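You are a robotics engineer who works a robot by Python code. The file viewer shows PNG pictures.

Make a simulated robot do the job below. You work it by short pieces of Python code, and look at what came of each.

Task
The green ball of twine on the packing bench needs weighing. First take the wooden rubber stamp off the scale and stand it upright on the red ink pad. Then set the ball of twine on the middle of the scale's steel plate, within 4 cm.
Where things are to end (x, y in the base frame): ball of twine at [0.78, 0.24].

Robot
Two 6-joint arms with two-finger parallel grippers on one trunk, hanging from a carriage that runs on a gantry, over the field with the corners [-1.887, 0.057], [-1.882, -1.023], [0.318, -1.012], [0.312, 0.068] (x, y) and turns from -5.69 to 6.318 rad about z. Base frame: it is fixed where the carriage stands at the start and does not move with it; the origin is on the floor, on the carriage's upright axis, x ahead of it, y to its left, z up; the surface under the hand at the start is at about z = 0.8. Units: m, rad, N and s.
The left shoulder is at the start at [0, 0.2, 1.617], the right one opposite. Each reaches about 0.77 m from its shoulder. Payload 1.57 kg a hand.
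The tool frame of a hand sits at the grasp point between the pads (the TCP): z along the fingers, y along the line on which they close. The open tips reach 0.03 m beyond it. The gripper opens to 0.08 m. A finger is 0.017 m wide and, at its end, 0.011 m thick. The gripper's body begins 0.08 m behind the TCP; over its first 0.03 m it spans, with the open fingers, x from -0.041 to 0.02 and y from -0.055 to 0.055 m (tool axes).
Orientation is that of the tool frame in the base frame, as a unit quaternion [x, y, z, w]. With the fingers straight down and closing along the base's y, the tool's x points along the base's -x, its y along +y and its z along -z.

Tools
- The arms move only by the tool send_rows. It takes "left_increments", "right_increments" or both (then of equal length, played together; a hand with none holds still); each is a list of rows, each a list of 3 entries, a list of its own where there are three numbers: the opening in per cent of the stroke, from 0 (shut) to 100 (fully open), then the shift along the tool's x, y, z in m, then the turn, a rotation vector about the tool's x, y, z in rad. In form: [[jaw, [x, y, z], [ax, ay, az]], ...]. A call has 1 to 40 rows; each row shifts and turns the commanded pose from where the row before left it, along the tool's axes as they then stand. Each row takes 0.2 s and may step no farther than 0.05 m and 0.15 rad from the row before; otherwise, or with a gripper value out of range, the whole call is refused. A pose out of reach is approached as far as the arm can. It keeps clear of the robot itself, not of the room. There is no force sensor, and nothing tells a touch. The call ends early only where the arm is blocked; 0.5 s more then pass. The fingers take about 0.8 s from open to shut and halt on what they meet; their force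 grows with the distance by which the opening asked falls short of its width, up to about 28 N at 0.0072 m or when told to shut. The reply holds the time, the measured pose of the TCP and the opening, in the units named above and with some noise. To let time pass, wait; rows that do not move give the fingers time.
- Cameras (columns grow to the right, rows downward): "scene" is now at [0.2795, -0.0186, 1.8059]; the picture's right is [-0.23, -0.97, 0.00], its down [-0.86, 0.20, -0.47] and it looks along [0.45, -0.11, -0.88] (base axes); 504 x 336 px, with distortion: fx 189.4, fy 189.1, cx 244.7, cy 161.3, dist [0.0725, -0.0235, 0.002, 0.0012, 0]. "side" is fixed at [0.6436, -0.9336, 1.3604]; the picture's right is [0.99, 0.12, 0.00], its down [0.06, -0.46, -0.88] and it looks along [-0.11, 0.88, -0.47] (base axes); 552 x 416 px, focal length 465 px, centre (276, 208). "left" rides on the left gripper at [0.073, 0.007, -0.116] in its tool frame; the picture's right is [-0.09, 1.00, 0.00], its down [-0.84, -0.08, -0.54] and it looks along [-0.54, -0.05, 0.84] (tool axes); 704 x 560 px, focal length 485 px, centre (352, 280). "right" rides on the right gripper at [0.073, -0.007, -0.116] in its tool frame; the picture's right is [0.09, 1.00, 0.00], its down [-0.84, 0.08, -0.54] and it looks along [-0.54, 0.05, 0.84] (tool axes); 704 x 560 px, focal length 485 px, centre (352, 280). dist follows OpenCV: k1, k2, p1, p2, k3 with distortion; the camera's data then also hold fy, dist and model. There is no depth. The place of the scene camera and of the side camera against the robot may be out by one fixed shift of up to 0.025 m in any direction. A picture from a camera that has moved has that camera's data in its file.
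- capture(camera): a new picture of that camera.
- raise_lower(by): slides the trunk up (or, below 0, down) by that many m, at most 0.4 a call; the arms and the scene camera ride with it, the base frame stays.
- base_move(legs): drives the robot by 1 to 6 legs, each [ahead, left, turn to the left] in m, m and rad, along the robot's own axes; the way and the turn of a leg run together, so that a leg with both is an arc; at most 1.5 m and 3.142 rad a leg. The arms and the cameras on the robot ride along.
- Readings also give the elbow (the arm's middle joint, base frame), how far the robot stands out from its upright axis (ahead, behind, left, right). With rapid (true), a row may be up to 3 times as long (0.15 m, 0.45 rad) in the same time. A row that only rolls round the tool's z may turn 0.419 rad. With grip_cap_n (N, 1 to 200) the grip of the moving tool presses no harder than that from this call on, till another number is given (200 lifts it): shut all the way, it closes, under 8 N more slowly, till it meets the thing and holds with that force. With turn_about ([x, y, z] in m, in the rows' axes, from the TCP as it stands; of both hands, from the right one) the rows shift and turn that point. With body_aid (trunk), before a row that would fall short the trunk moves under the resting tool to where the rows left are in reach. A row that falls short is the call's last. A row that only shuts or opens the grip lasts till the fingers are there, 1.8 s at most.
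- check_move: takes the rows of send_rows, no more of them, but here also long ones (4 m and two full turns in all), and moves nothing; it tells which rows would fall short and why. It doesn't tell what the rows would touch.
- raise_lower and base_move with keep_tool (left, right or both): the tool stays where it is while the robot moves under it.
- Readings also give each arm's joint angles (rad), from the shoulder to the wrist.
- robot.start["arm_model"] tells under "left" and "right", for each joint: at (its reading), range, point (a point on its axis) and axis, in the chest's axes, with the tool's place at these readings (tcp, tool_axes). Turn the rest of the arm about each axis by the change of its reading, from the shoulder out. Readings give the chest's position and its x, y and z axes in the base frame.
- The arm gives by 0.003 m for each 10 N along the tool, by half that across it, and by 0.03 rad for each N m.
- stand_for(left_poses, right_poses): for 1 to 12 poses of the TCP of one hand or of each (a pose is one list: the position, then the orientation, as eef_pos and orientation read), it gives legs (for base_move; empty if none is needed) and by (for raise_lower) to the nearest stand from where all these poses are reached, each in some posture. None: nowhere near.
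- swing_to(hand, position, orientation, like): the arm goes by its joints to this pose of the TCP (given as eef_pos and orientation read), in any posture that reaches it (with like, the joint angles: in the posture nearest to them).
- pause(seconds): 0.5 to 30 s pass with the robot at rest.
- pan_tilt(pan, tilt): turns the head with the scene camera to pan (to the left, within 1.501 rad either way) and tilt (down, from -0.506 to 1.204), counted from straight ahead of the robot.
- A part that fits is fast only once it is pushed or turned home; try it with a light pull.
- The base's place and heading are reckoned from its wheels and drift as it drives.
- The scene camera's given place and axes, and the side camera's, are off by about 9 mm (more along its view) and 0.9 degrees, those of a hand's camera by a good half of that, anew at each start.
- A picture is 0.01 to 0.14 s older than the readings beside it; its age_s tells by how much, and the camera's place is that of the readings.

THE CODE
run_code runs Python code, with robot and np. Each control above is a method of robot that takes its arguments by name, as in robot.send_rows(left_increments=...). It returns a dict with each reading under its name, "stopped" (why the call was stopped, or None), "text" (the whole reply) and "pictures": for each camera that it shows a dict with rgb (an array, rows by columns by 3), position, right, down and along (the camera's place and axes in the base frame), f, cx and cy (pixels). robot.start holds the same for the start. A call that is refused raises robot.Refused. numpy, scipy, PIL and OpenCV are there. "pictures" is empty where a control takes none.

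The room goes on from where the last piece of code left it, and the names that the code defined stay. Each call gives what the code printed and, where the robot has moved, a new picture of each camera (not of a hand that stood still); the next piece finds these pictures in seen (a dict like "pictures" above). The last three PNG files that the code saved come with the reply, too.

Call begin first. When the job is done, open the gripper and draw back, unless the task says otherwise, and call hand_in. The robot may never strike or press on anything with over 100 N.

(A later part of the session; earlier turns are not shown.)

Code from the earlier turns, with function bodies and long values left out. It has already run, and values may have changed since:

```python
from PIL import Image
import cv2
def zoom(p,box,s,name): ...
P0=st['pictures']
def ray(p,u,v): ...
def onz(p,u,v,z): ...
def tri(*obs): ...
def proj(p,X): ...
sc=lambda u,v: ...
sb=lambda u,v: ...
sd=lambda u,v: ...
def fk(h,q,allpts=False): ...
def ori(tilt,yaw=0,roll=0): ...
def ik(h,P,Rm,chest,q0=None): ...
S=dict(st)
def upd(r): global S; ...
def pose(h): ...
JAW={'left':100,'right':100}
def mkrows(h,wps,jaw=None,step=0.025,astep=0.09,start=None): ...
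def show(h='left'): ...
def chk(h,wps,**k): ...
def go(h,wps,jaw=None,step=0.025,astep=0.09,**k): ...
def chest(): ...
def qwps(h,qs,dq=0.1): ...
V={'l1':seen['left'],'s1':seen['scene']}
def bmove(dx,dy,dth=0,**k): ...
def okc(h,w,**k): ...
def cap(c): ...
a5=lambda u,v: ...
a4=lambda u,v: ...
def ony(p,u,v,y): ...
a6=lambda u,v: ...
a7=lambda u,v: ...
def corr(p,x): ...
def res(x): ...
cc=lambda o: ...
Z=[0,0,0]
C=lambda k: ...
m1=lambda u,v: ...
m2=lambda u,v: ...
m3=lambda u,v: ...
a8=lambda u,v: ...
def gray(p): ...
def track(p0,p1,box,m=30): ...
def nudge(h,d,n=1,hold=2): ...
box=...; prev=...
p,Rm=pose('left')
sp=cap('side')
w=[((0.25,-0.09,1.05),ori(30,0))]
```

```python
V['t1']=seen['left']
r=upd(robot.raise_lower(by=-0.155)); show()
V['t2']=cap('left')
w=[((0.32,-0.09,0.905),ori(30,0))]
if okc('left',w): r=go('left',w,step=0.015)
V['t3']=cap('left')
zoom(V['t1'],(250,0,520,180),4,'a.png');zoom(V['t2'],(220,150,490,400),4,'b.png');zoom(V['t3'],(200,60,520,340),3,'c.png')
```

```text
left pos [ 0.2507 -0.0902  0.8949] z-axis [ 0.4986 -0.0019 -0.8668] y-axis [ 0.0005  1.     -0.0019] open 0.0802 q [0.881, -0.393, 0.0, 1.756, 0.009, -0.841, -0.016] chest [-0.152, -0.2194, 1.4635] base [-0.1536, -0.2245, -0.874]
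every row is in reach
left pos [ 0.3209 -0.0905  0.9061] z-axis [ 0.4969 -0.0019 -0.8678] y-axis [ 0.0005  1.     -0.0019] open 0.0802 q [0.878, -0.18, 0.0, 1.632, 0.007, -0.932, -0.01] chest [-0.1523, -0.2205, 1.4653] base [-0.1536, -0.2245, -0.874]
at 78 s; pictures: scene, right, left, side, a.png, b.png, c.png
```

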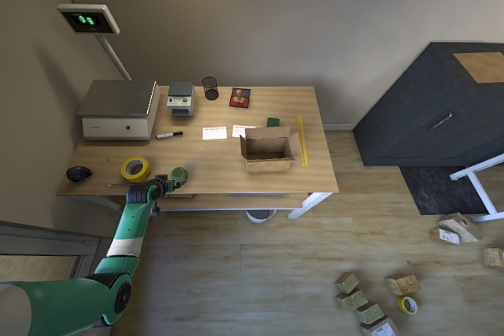

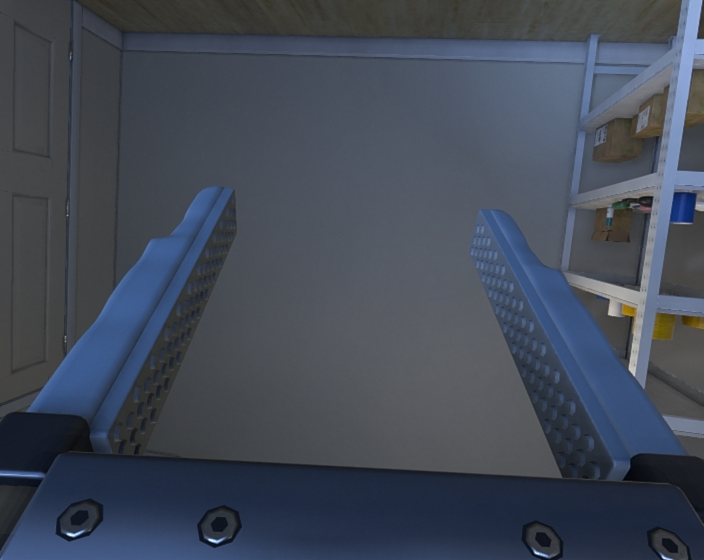

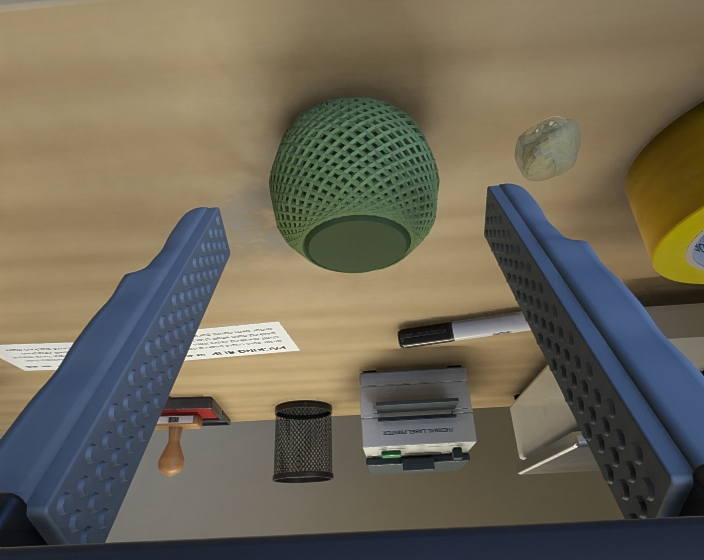

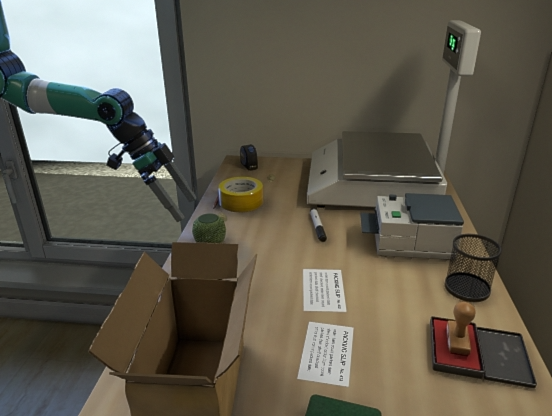

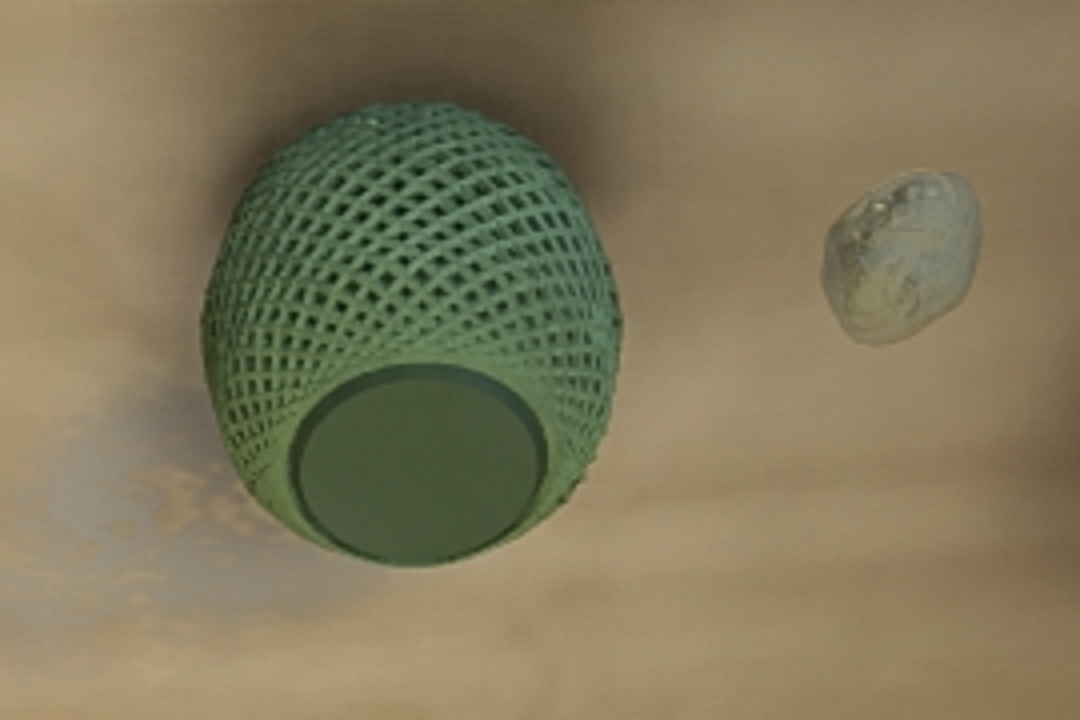

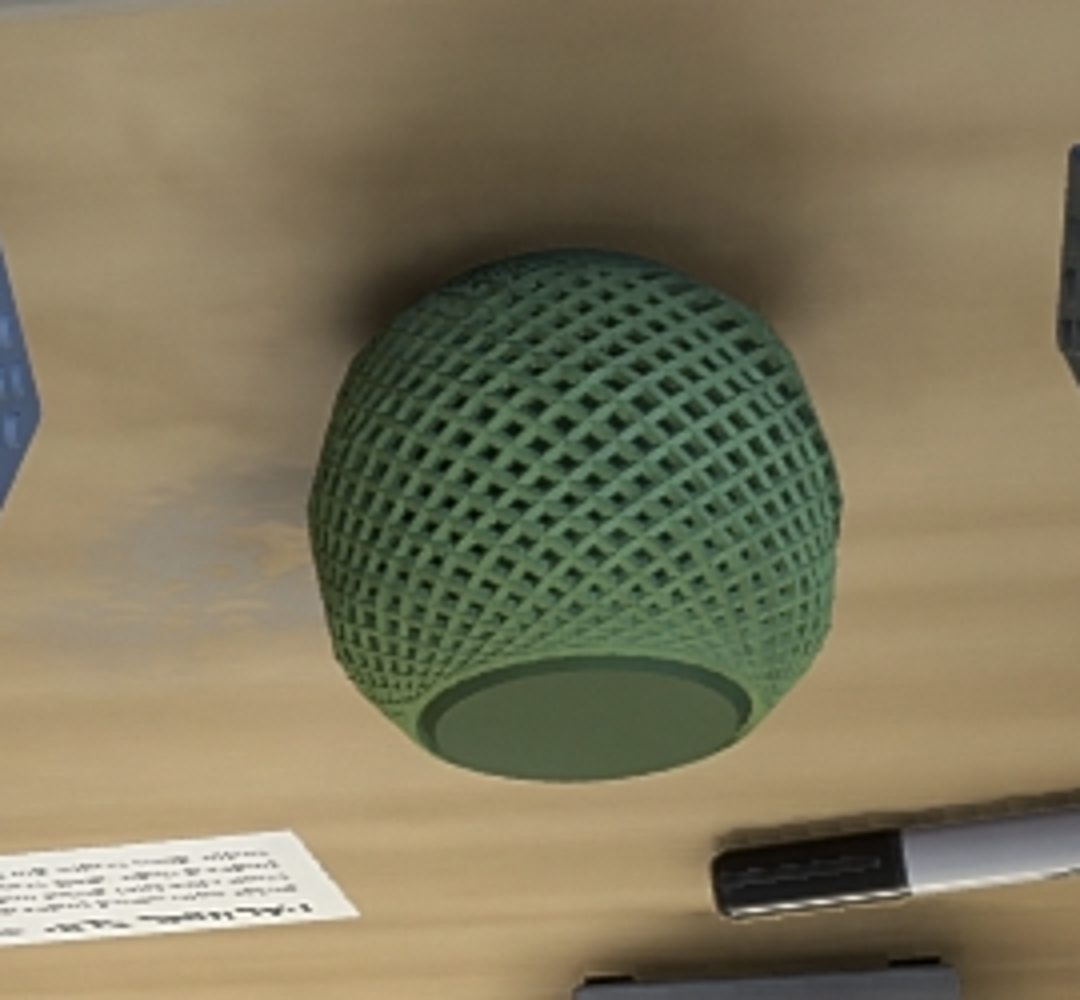

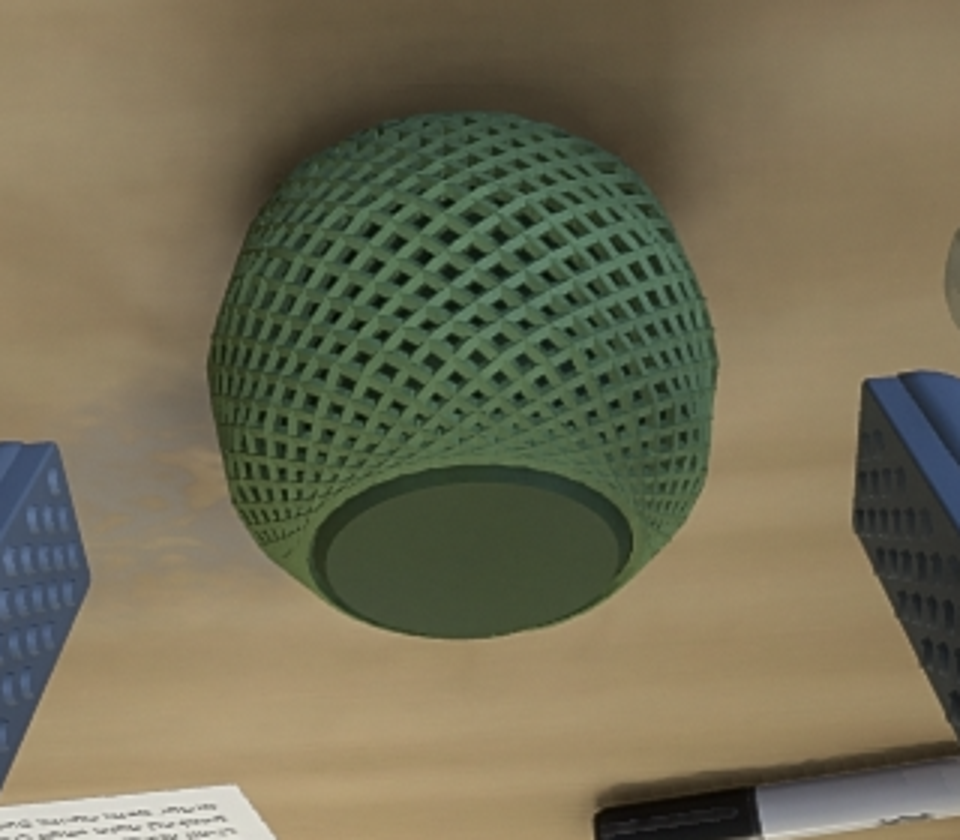

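```python
t1=lambda u,v:(C('t1'),250+u/4-.375,0+v/4-.375)
t2=lambda u,v:(C('t2'),220+u/4-.375,150+v/4-.375)
t3=lambda u,v:(C('t3'),200+u/3-.33,60+v/3-.33)
top=tri(t1(419,471),t2(587,724),t3(472,560)); print('top',top)
cen=tri(t1(412,328),t2(575,510),t3(462,368)); print('centre',cen)
for k,wd in (('t1',422/4),('t2',534/4),('t3',510/3)):
    c=C(k); d=(cen[0]-c['position'])@c['along']; a=wd/2/484.8; print(k,'dia',2*d*a/np.sqrt(1+a*a))
print('slip corner',tri((C('t1'),310,259.5),t2(360,915),(C('t3'),299.5,350)))
print('pebble',tri(t1(902,258),(C('t3'),548,149)))
```

```text
top (array([ 0.3786, -0.0911,  0.8585]), array([0.0008, 0.0011, 0.0003]))
centre (array([ 0.3742, -0.0908,  0.8292]), array([0.0009, 0.0012, 0.0003]))
t1 dia 0.07241850559321876
t2 dia 0.0714290395773748
t3 dia 0.0710990315294947
slip corner (array([ 0.6681, -0.1653,  0.7955]), array([0.0007, 0.0012, 0.0006]))
pebble (array([ 0.3848, -0.0018,  0.8104]), array([0.0004, 0.0004]))
at 78 s; pictures: none, as the robot has not moved
```

```python
Tc=np.array([0.3765,-0.091,0.829]); ax=ori(30)[:,2]
w=[(Tc-0.075*ax,ori(30)),(Tc-0.05*ax,ori(30))]
if okc('left',w+[(Tc-0.008*ax,ori(30))]): r=go('left',w,step=0.008)
V['t4']=cap('left')
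def green(p):
    a=p['rgb'].astype(int); m=((a[...,1]-a[...,0]>6)&(a[...,1]-a[...,2]>2)).astype(np.uint8)
    m=cv2.morphologyEx(m,cv2.MORPH_CLOSE,np.ones((7,7),np.uint8))
    n,l,s,c=cv2.connectedComponentsWithStats(m); i=1+s[1:,4].argmax(); return s[i],c[i]
print(green(V['t4']),proj(C('t4'),Tc))
p,Rm=pose('left'); s_,c_=green(V['t4'])
X=onz(C('t4'),s_[0]+s_[2]/2-.5,proj(C('t4'),Tc)[1],0.829); print('in tool',Rm.T@(X-p))
```

```text
every row is in reach
left pos [ 0.3502 -0.0902  0.8718] z-axis [ 0.5041  0.0058 -0.8637] y-axis [-0.0016  1.      0.0058] open 0.0802 q [0.867, -0.047, 0.0, 1.346, -0.01, -0.768, 0.005] chest [-0.1522, -0.2205, 1.4653] base [-0.1536, -0.2245, -0.874]
(array([  247,    94,   211,   217, 36932], dtype=int32), array([352.1383, 203.3297])) [352.341  203.7167]
in tool [-0.0011 -0.0012  0.0502]
at 80 s; pictures: scene, left, side
```

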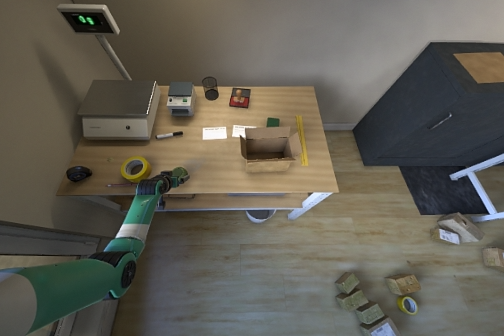

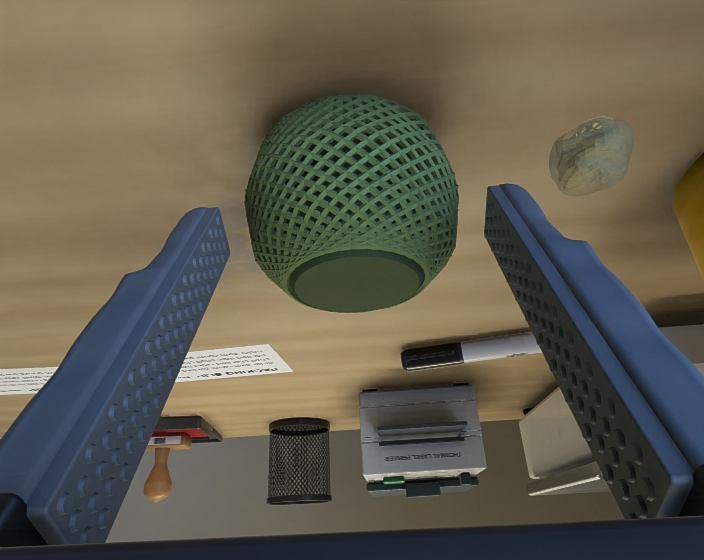

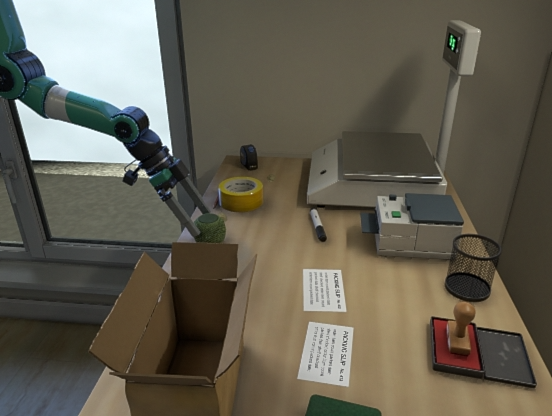

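```python
r=upd(robot.send_rows(left_increments=[[100,[-0.0005,-0.001,0.004],Z]]+[[100,[0,0,0.006],Z]]*6+[[100,Z,Z]])); show()
V['t5']=cap('left'); print(green(V['t5']),proj(C('t5'),Tc))
zoom(cap('side'),(140,160,280,260),7,'b.png')
```

```text
left pos [ 0.3699 -0.0913  0.8378] z-axis [ 0.5041  0.0058 -0.8637] y-axis [-0.0016  1.      0.0058] open 0.0802 q [0.864, 0.094, 0.0, 1.012, -0.016, -0.576, 0.014] chest [-0.1522, -0.2205, 1.4653] base [-0.1536, -0.2245, -0.874]
(array([  220,   127,   271,   265, 57607], dtype=int32), array([356.4681, 261.4746])) [352.2351 260.9076]
at 82 s; pictures: scene, left, side, b.png
```

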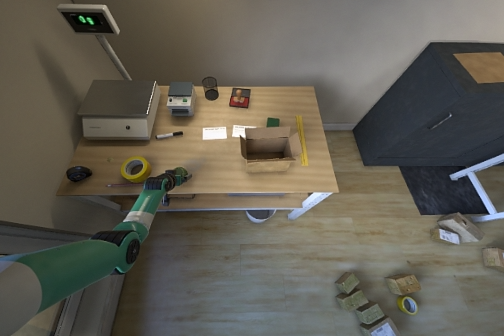

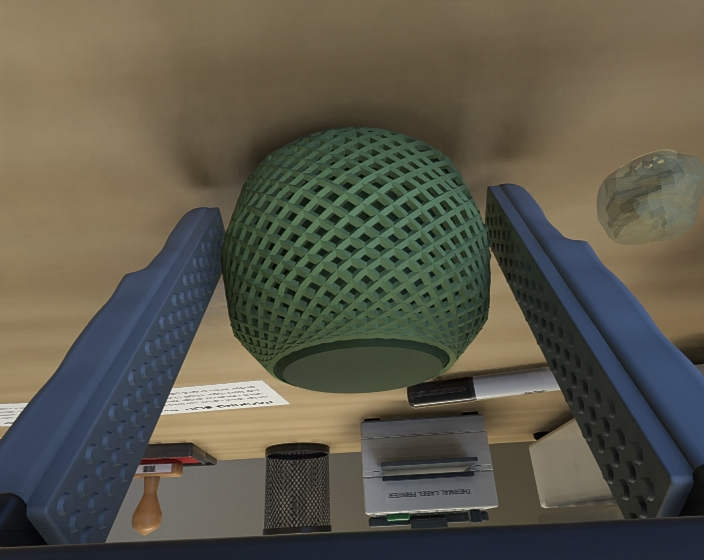

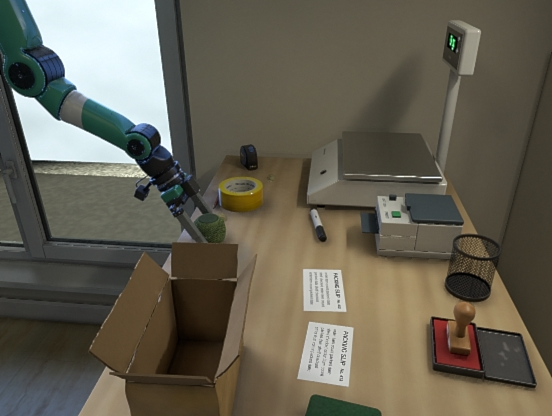

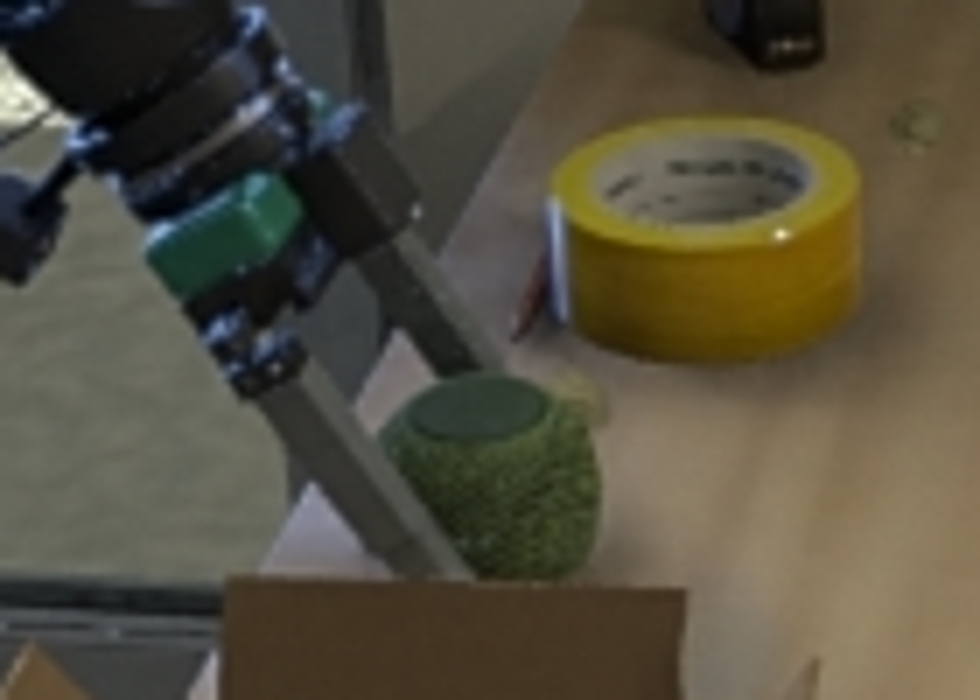

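```python
nudge('left',[0.002,0.0007,-0.001],n=1,hold=1)
r=upd(robot.send_rows(left_increments=[[0,Z,Z],[0,Z,Z],[0,Z,Z]],grip_cap_n=18)); JAW['left']=0; show()
GT=pose('left'); V['t6']=cap('left'); zoom(V['t6'],(0,0,704,560),1,'a.png')
print(green(V['t6']))
if S['left_opening']>0.06:
    r=go('left',[(GT[0]+[0,0,0.05],None)],step=0.008)
    V['t7']=cap('left'); print(green(V['t7']),track(V['t6'],V['t7'],(290,310,430,375),m=15))
```

```text
left pos [ 0.3721 -0.0898  0.8357] z-axis [ 0.5041  0.0058 -0.8637] y-axis [-0.0016  1.      0.0058] open 0.0682 q [0.867, 0.105, 0.0, 0.99, -0.012, -0.565, 0.009] chest [-0.1522, -0.2205, 1.4653] base [-0.1536, -0.2245, -0.874]
(array([  217,   126,   303,   269, 59126], dtype=int32), array([356.2138, 261.3261]))
left pos [ 0.3712 -0.0913  0.886 ] z-axis [ 0.5041  0.0039 -0.8637] y-axis [-0.001   1.      0.0039] open 0.0682 q [0.867, 0.01, 0.0, 1.347, -0.009, -0.827, 0.005] chest [-0.1523, -0.2205, 1.4653] base [-0.1536, -0.2245, -0.874]
(array([  218,   126,   310,   269, 59259], dtype=int32), array([356.6553, 261.2058])) [ 0.0197 -0.0126  0.9881]
at 86 s; pictures: scene, left, side, a.png
```

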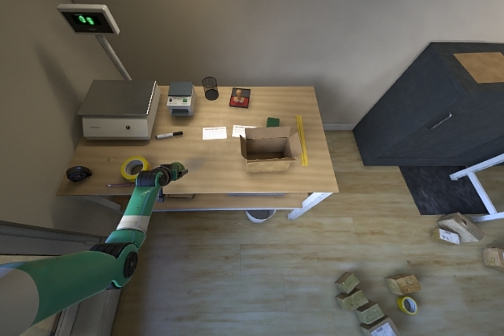

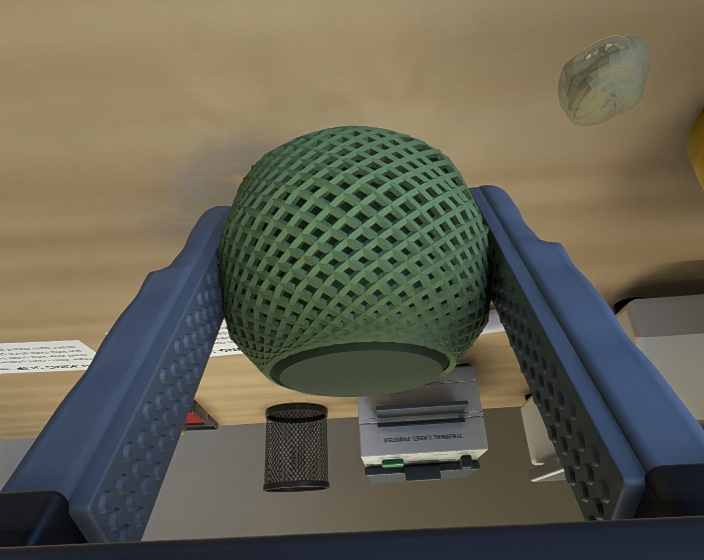

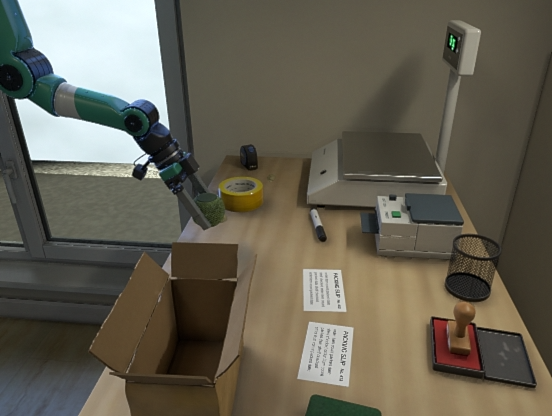

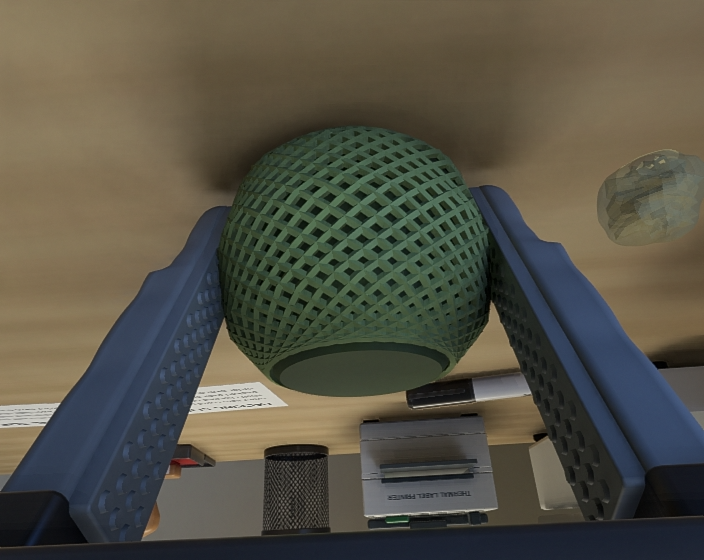

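```python
r=upd(robot.raise_lower(by=0.115)); show()
r=bmove(0.30,0.255)
V['u1']=cap('left'); print(track(V['t6'],V['u1'],(290,310,430,375),m=15))
```

```text
left pos [ 0.3739 -0.0898  1.0008] z-axis [ 0.5041  0.0039 -0.8637] y-axis [-0.001   1.      0.0039] open 0.0682 q [0.867, 0.01, 0.0, 1.353, -0.009, -0.834, 0.005] chest [-0.1532, -0.2202, 1.5781] base [-0.1536, -0.2245, -0.874]
left pos [0.6694 0.1665 1.0016] z-axis [ 0.5041  0.0058 -0.8637] y-axis [-0.0016  1.      0.0058] open 0.0682 q [0.867, 0.009, 0.0, 1.356, -0.009, -0.836, 0.005] chest [0.1434, 0.0344, 1.5791] base [0.1437, 0.0349, -0.866]
[-0.2574  0.0718  0.4734]
at 90 s; pictures: scene, right, left, side
```

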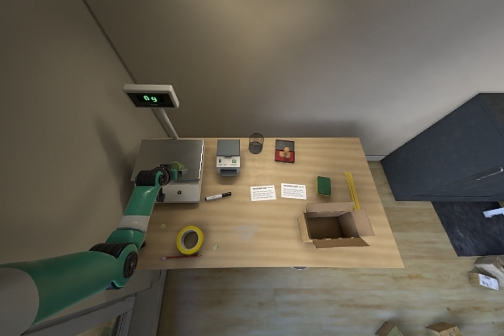

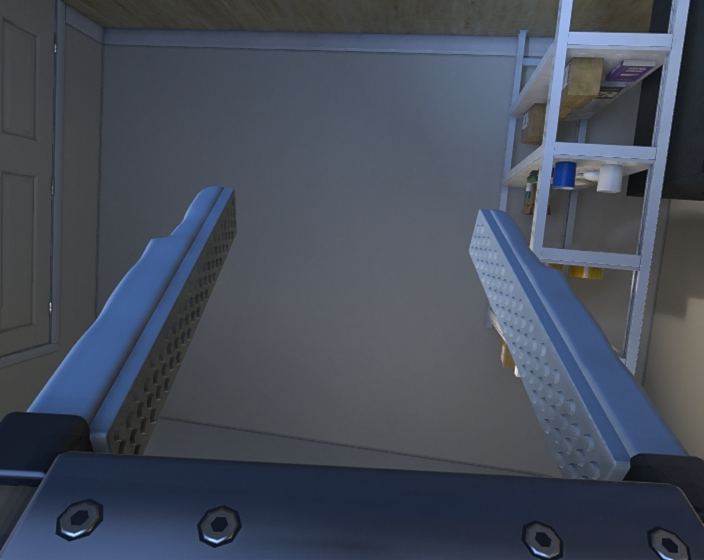

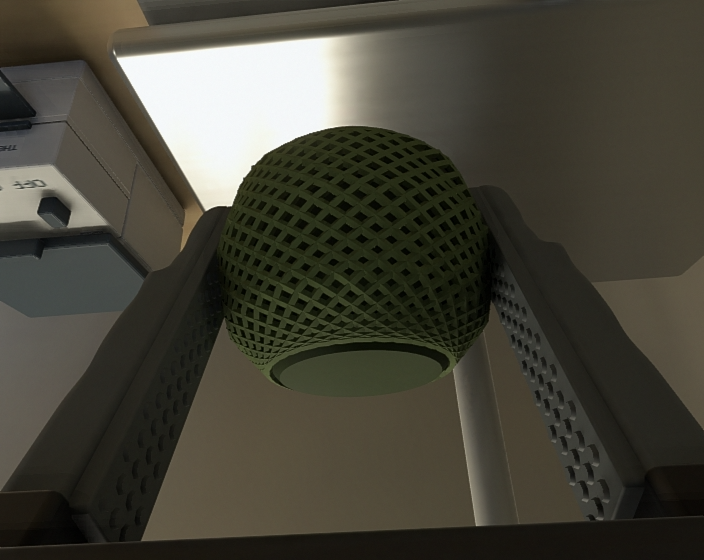

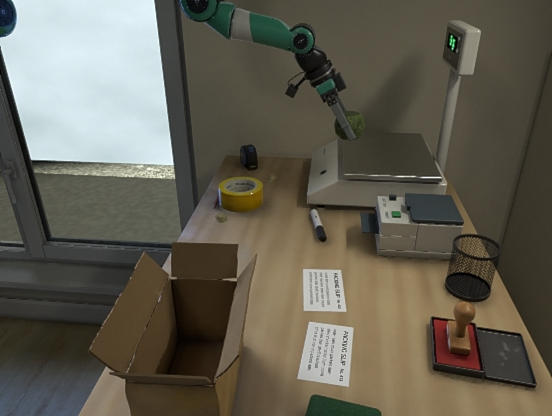

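```python
nr=onz(C('u1'),119,56,0.901); fl=onz(C('u1'),682,274,0.901); print(nr,fl,(nr+fl)/2)
print('earlier far-left',onz(C('l2'),662,136,0.901),onz(C('l4'),632,236,0.901))
r=bmove(0.11,0.01)
Rg=GT[1]
w=[((0.777,0.241,0.995),Rg)]
if okc('left',w): r=go('left',w,step=0.012)
r=upd(robot.raise_lower(by=-0.03)); show()
w=[((0.777,0.241,0.955),Rg)]
if okc('left',w+[((0.777,0.241,0.93),Rg)]): r=go('left',w,step=0.005)
V['u2']=cap('left')
zoom(cap('side'),(310,80,460,200),7,'b.png')
```

```text
[0.6733 0.0858 0.901 ] [0.8949 0.4    0.901 ] [0.7841 0.2429 0.901 ]
earlier far-left [0.8948 0.3981 0.901 ] [0.8949 0.4012 0.901 ]
left pos [0.7794 0.176  1.0003] z-axis [ 0.5041  0.0058 -0.8637] y-axis [-0.0016  1.      0.0058] open 0.0682 q [0.867, 0.009, 0.0, 1.356, -0.009, -0.836, 0.003] chest [0.2541, 0.0453, 1.5774] base [0.2542, 0.044, -0.868]
every row is in reach
left pos [0.7783 0.2411 0.9968] z-axis [ 0.5041  0.0058 -0.8637] y-axis [-0.0016  1.      0.0058] open 0.0682 q [1.114, 0.037, 0.0, 1.3, 0.161, -0.827, -0.325] chest [0.2545, 0.0454, 1.5774] base [0.2547, 0.044, -0.868]
left pos [0.7779 0.2411 0.9652] z-axis [ 0.5041  0.0058 -0.8637] y-axis [-0.0016  1.      0.0058] open 0.0682 q [1.117, 0.037, 0.0, 1.3, 0.161, -0.827, -0.326] chest [0.2549, 0.0451, 1.549] base [0.2547, 0.044, -0.868]
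every row is in reach
left pos [0.7751 0.2418 0.9554] z-axis [ 0.5041  0.0058 -0.8637] y-axis [-0.0016  1.      0.0058] open 0.0682 q [1.117, 0.049, 0.0, 1.239, 0.169, -0.777, -0.339] chest [0.255, 0.0451, 1.5492] base [0.2547, 0.044, -0.868]
at 95 s; pictures: scene, right, left, side, b.png
```

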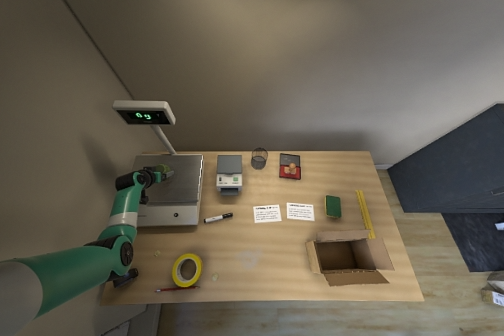

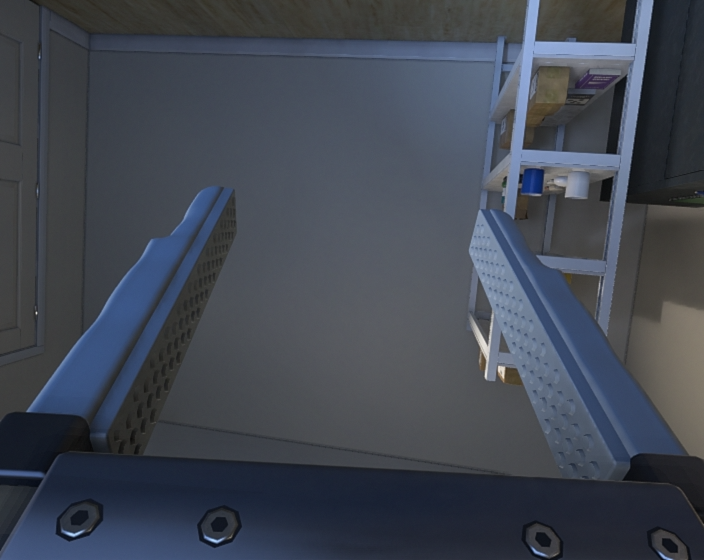

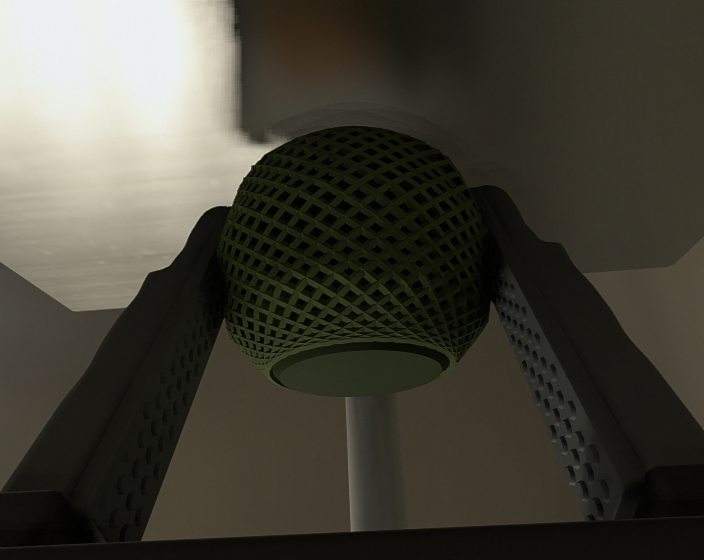

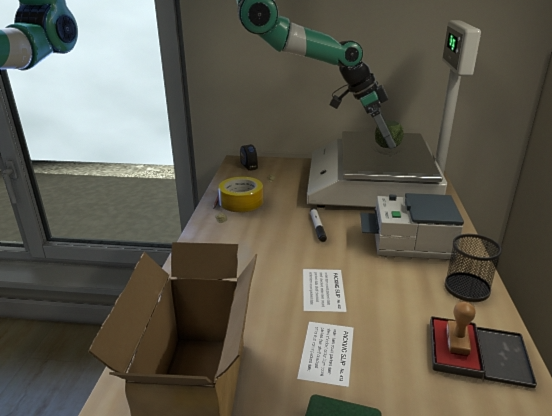

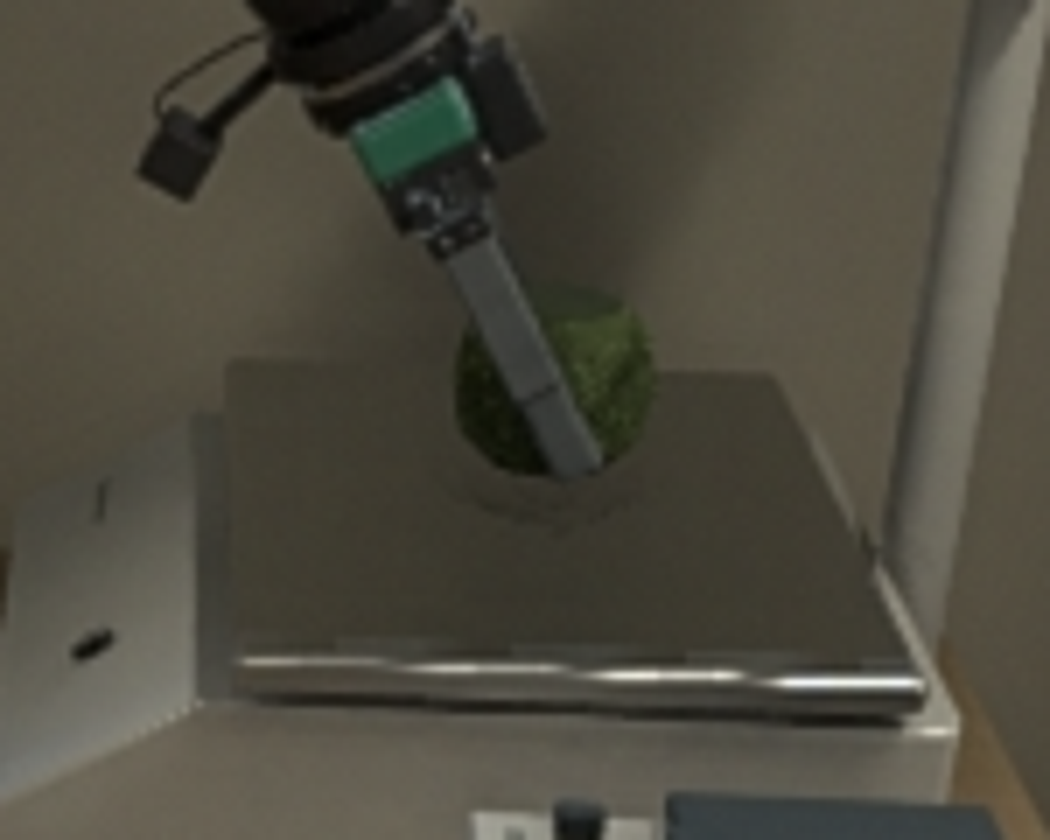

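```python
def disp():
    p=cap('scene'); a=p['rgb'][104:128,122:168]; 
    g=(a[...,1].astype(int)-a[...,0]>40); xs=np.where(g.any(0))[0]
    return a,(xs.max()-xs.min() if len(xs) else 0)
ims=[]; a,w0=disp(); ims.append(a); print(w0)
for d in (0.007,0.004,0.002,0.002,0.002,0.0015,0.0015):
    nudge('left',[0,0,-d],n=2,hold=3); a,w_=disp(); ims.append(a); print(S['left_eef_pos'],w_)
    if w_>w0+2: break
Image.fromarray(np.vstack(ims)).resize((46*6,24*6*len(ims)),Image.BICUBIC).save('a.png')
zoom(cap('side'),(310,80,460,200),7,'b.png')
```

```text
14
[0.7767, 0.2403, 0.9497] 14
[0.7766, 0.241, 0.9457] 14
[0.7771, 0.2413, 0.9426] 14
[0.7785, 0.2409, 0.9412] 23
at 99 s; pictures: scene, left, side, a.png, b.png
```

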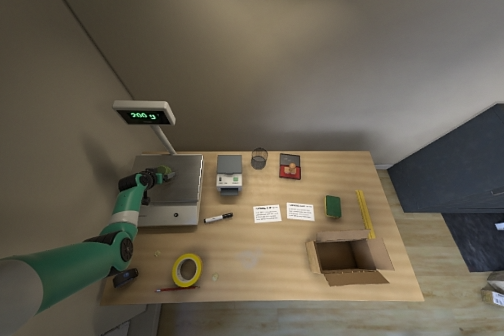

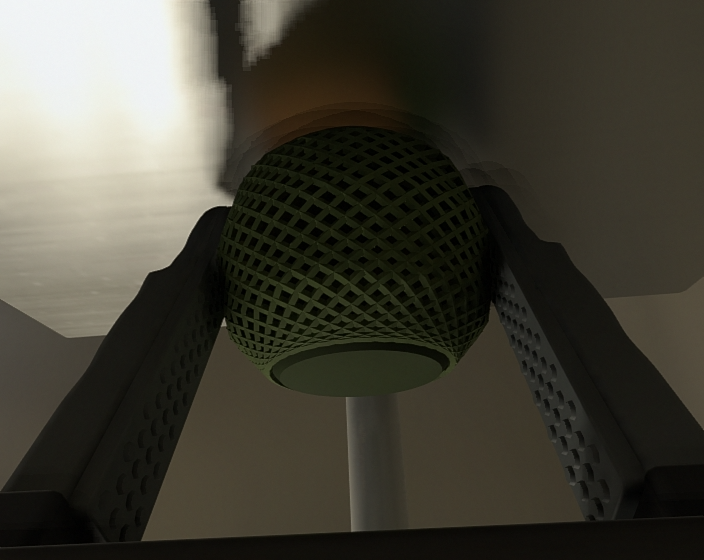

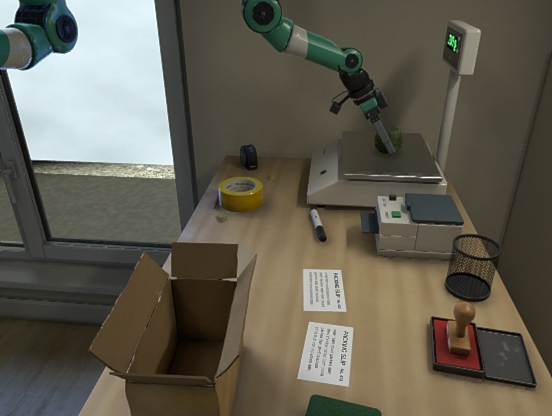

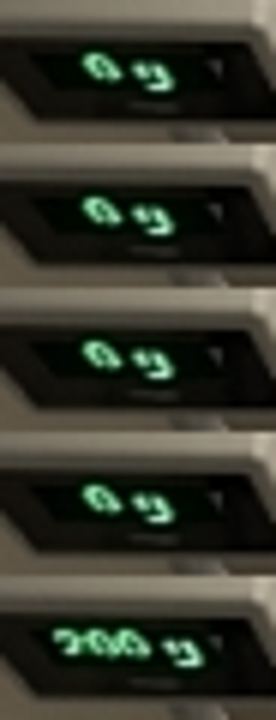

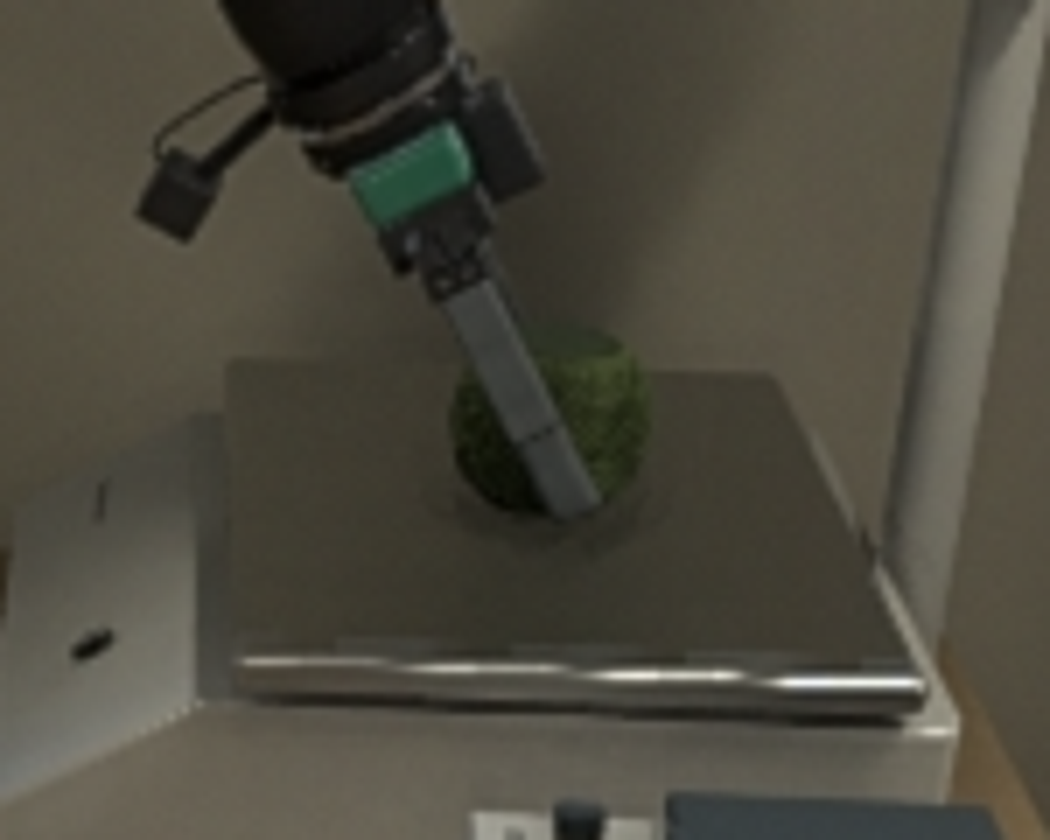

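```python
r=upd(robot.send_rows(left_increments=[[90,Z,Z],[100,Z,Z],[100,Z,Z],[100,Z,Z]])); JAW['left']=100; show()
zoom(cap('left'),(0,0,704,560),1,'a.png')
if S['left_opening']>0.078:
    p,Rm=pose('left')
    w=[(p-0.05*Rm[:,2],None)]
    if okc('left',w): r=go('left',w,step=0.006)
    r=upd(robot.raise_lower(by=0.05)); show()
V['u3']=cap('left')
```

```text
left pos [0.7785 0.2409 0.9412] z-axis [ 0.504   0.0082 -0.8636] y-axis [-0.004   1.      0.0072] open 0.0799 q [1.115, 0.079, 0.0, 1.131, 0.183, -0.698, -0.358] chest [0.255, 0.0451, 1.5492] base [0.2547, 0.044, -0.868]
every row is in reach
left pos [0.7519 0.2402 0.9832] z-axis [ 0.504   0.0082 -0.8636] y-axis [-0.004   1.      0.0072] open 0.0799 q [1.138, -0.07, 0.0, 1.499, 0.162, -0.92, -0.335] chest [0.255, 0.0452, 1.5492] base [0.2547, 0.044, -0.868]
left pos [0.7515 0.2396 1.0341] z-axis [ 0.504   0.0082 -0.8636] y-axis [-0.004   1.      0.0072] open 0.0799 q [1.14, -0.073, 0.0, 1.513, 0.162, -0.93, -0.335] chest [0.2556, 0.0438, 1.5971] base [0.2547, 0.044, -0.868]
at 104 s; pictures: scene, right, left, side, a.png
```

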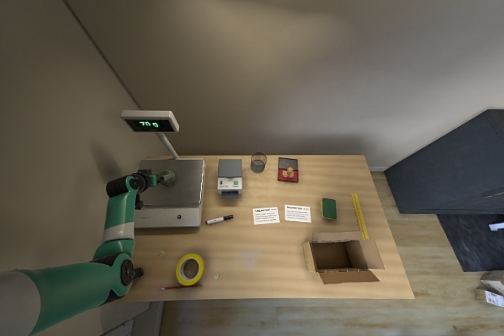

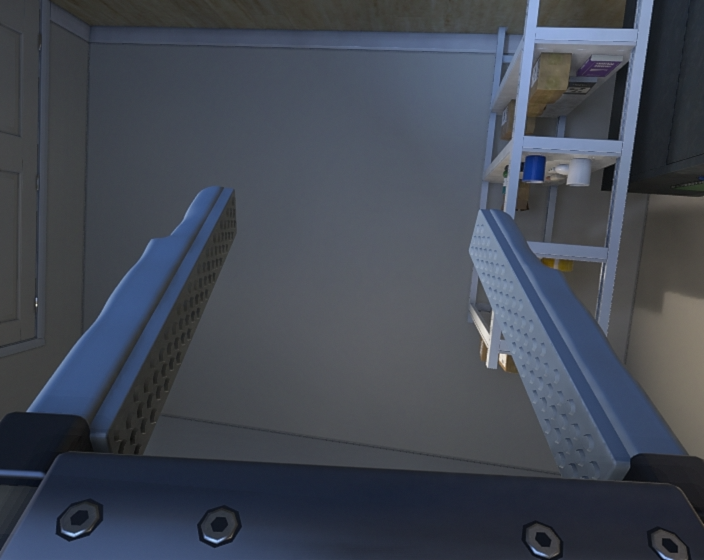

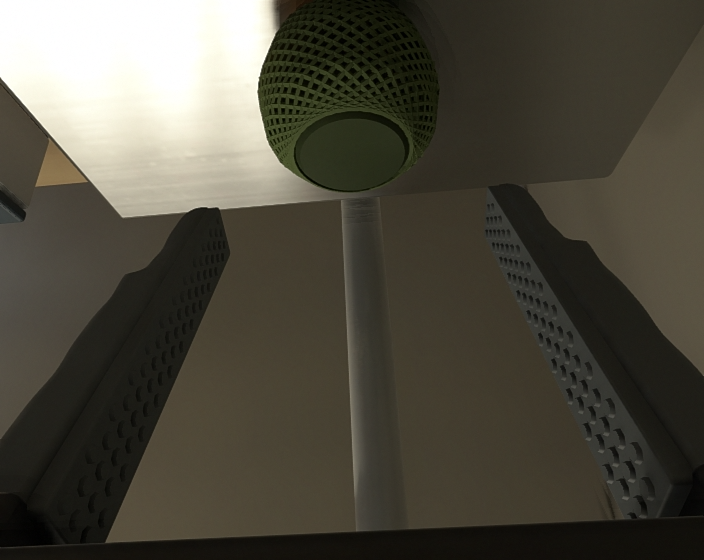

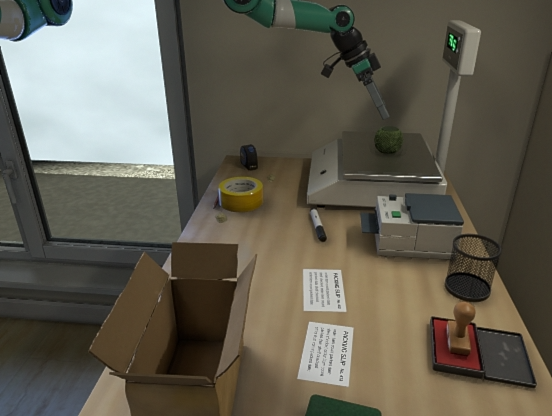

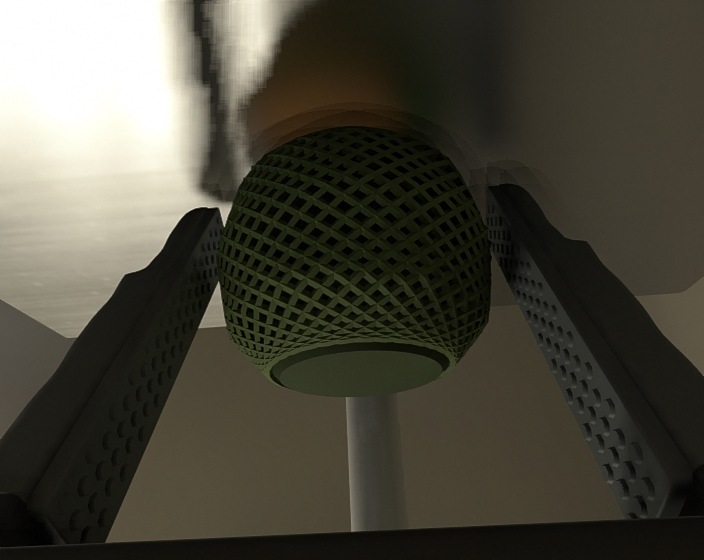

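```python
r=bmove(-0.25,-0.02)
w=[((0.50,0.21,1.09),ori(40))]
if okc('left',w): r=go('left',w,step=0.015)
r=upd(robot.pause(seconds=3))
V['f']=cap('left'); sp=cap('side')
print('twine top',onz(C('u3'),351.5,154,0.963))
Image.fromarray(V['f']['rgb'][::-1,::-1]).save('a.png')
Image.fromarray(np.hstack([P0['side']['rgb'],sp['rgb']])).resize((1656,624),Image.BICUBIC).save('b.png')
```

```text
left pos [0.5031 0.2221 1.0334] z-axis [ 0.5057  0.0082 -0.8627] y-axis [-0.004   1.      0.0072] open 0.0799 q [1.14, -0.073, 0.0, 1.515, 0.162, -0.932, -0.335] chest [0.0074, 0.0268, 1.5972] base [0.0081, 0.0274, -0.864]
every row is in reach
left pos [0.4997 0.2095 1.0906] z-axis [ 0.6426  0.     -0.7662] y-axis [0. 1. 0.] open 0.0799 q [1.129, -0.213, 0.0, 1.798, 0.208, -0.916, -0.33] chest [0.006, 0.0261, 1.5954] base [0.0085, 0.026, -0.868]
twine top [0.7838 0.2406 0.963 ]
at 110 s; pictures: scene, right, left, side, a.png, b.png
```

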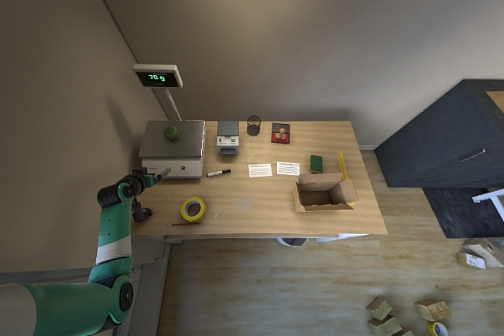

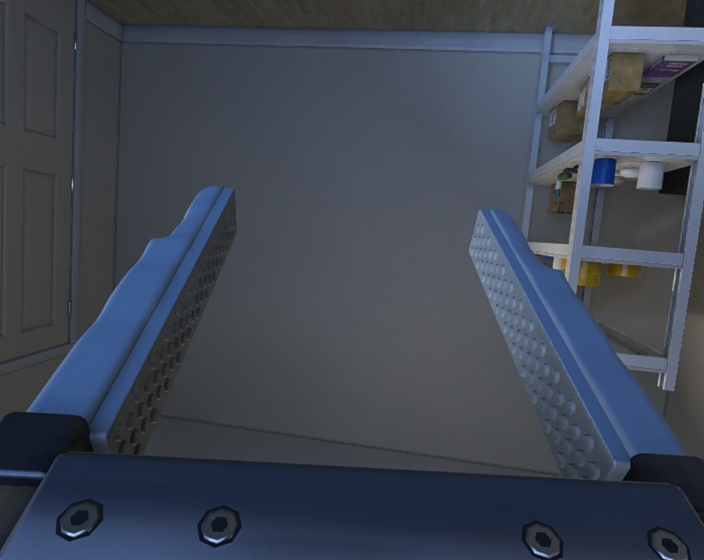

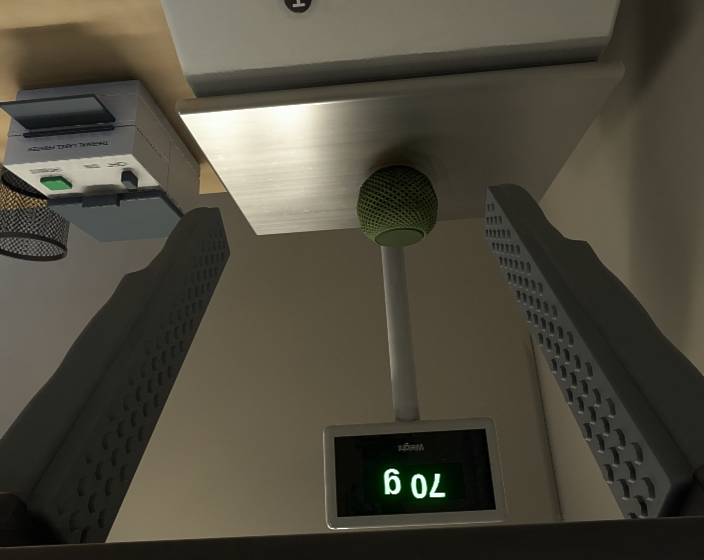

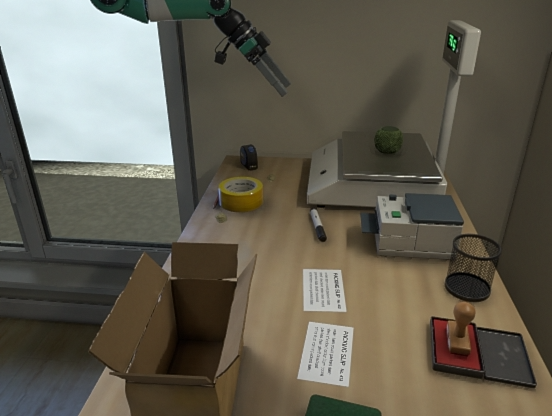

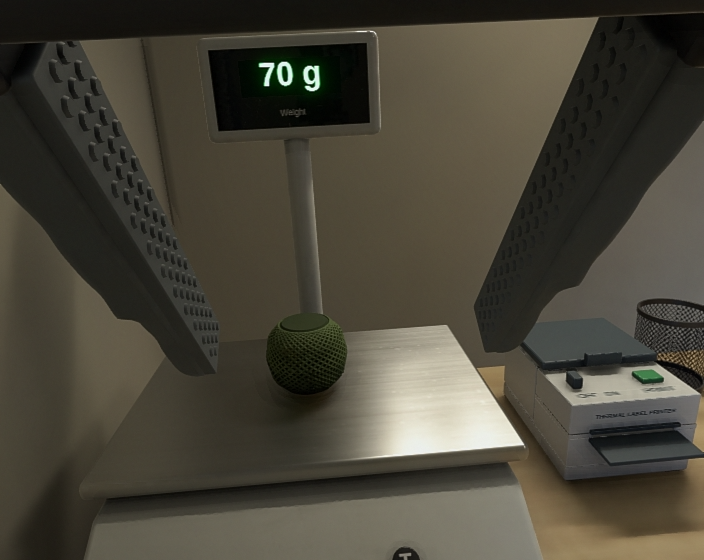

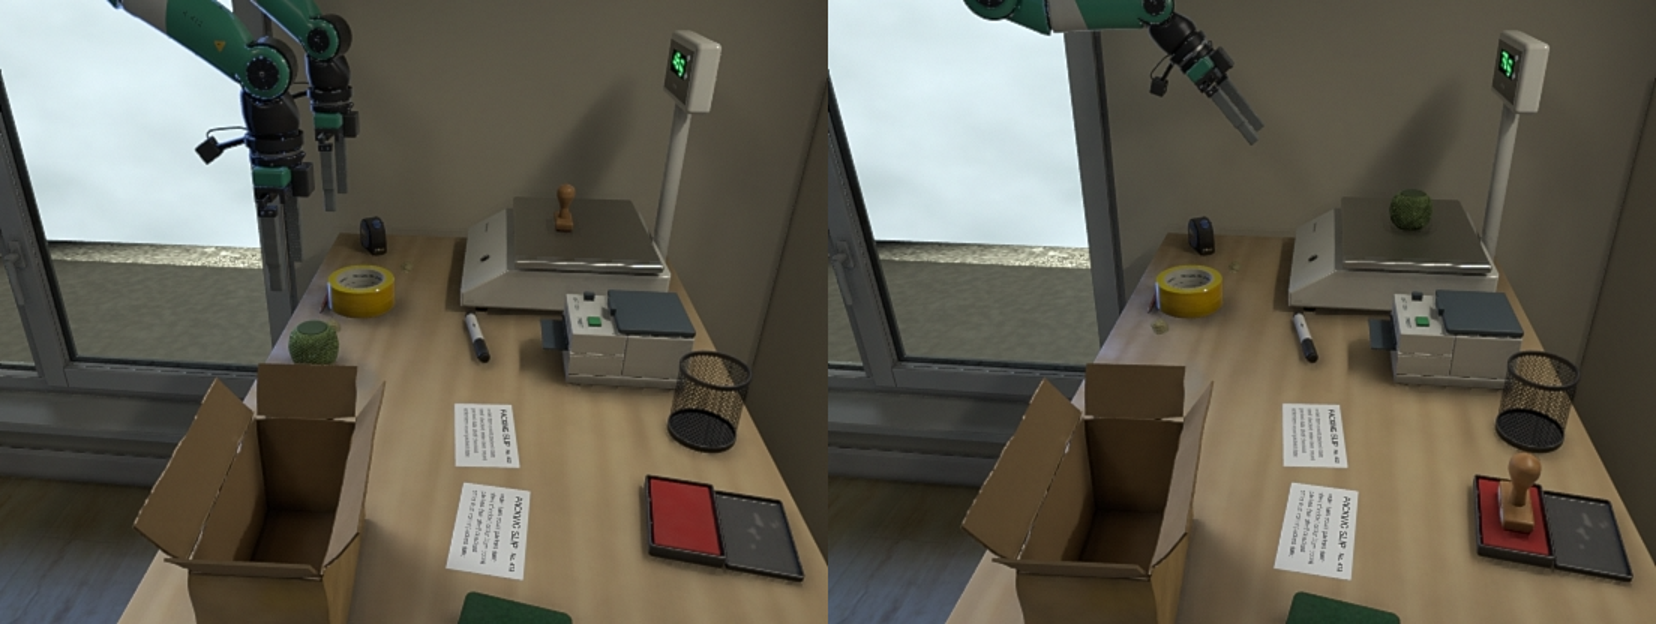

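Request:
hand_in()

```text
Handed in.
```

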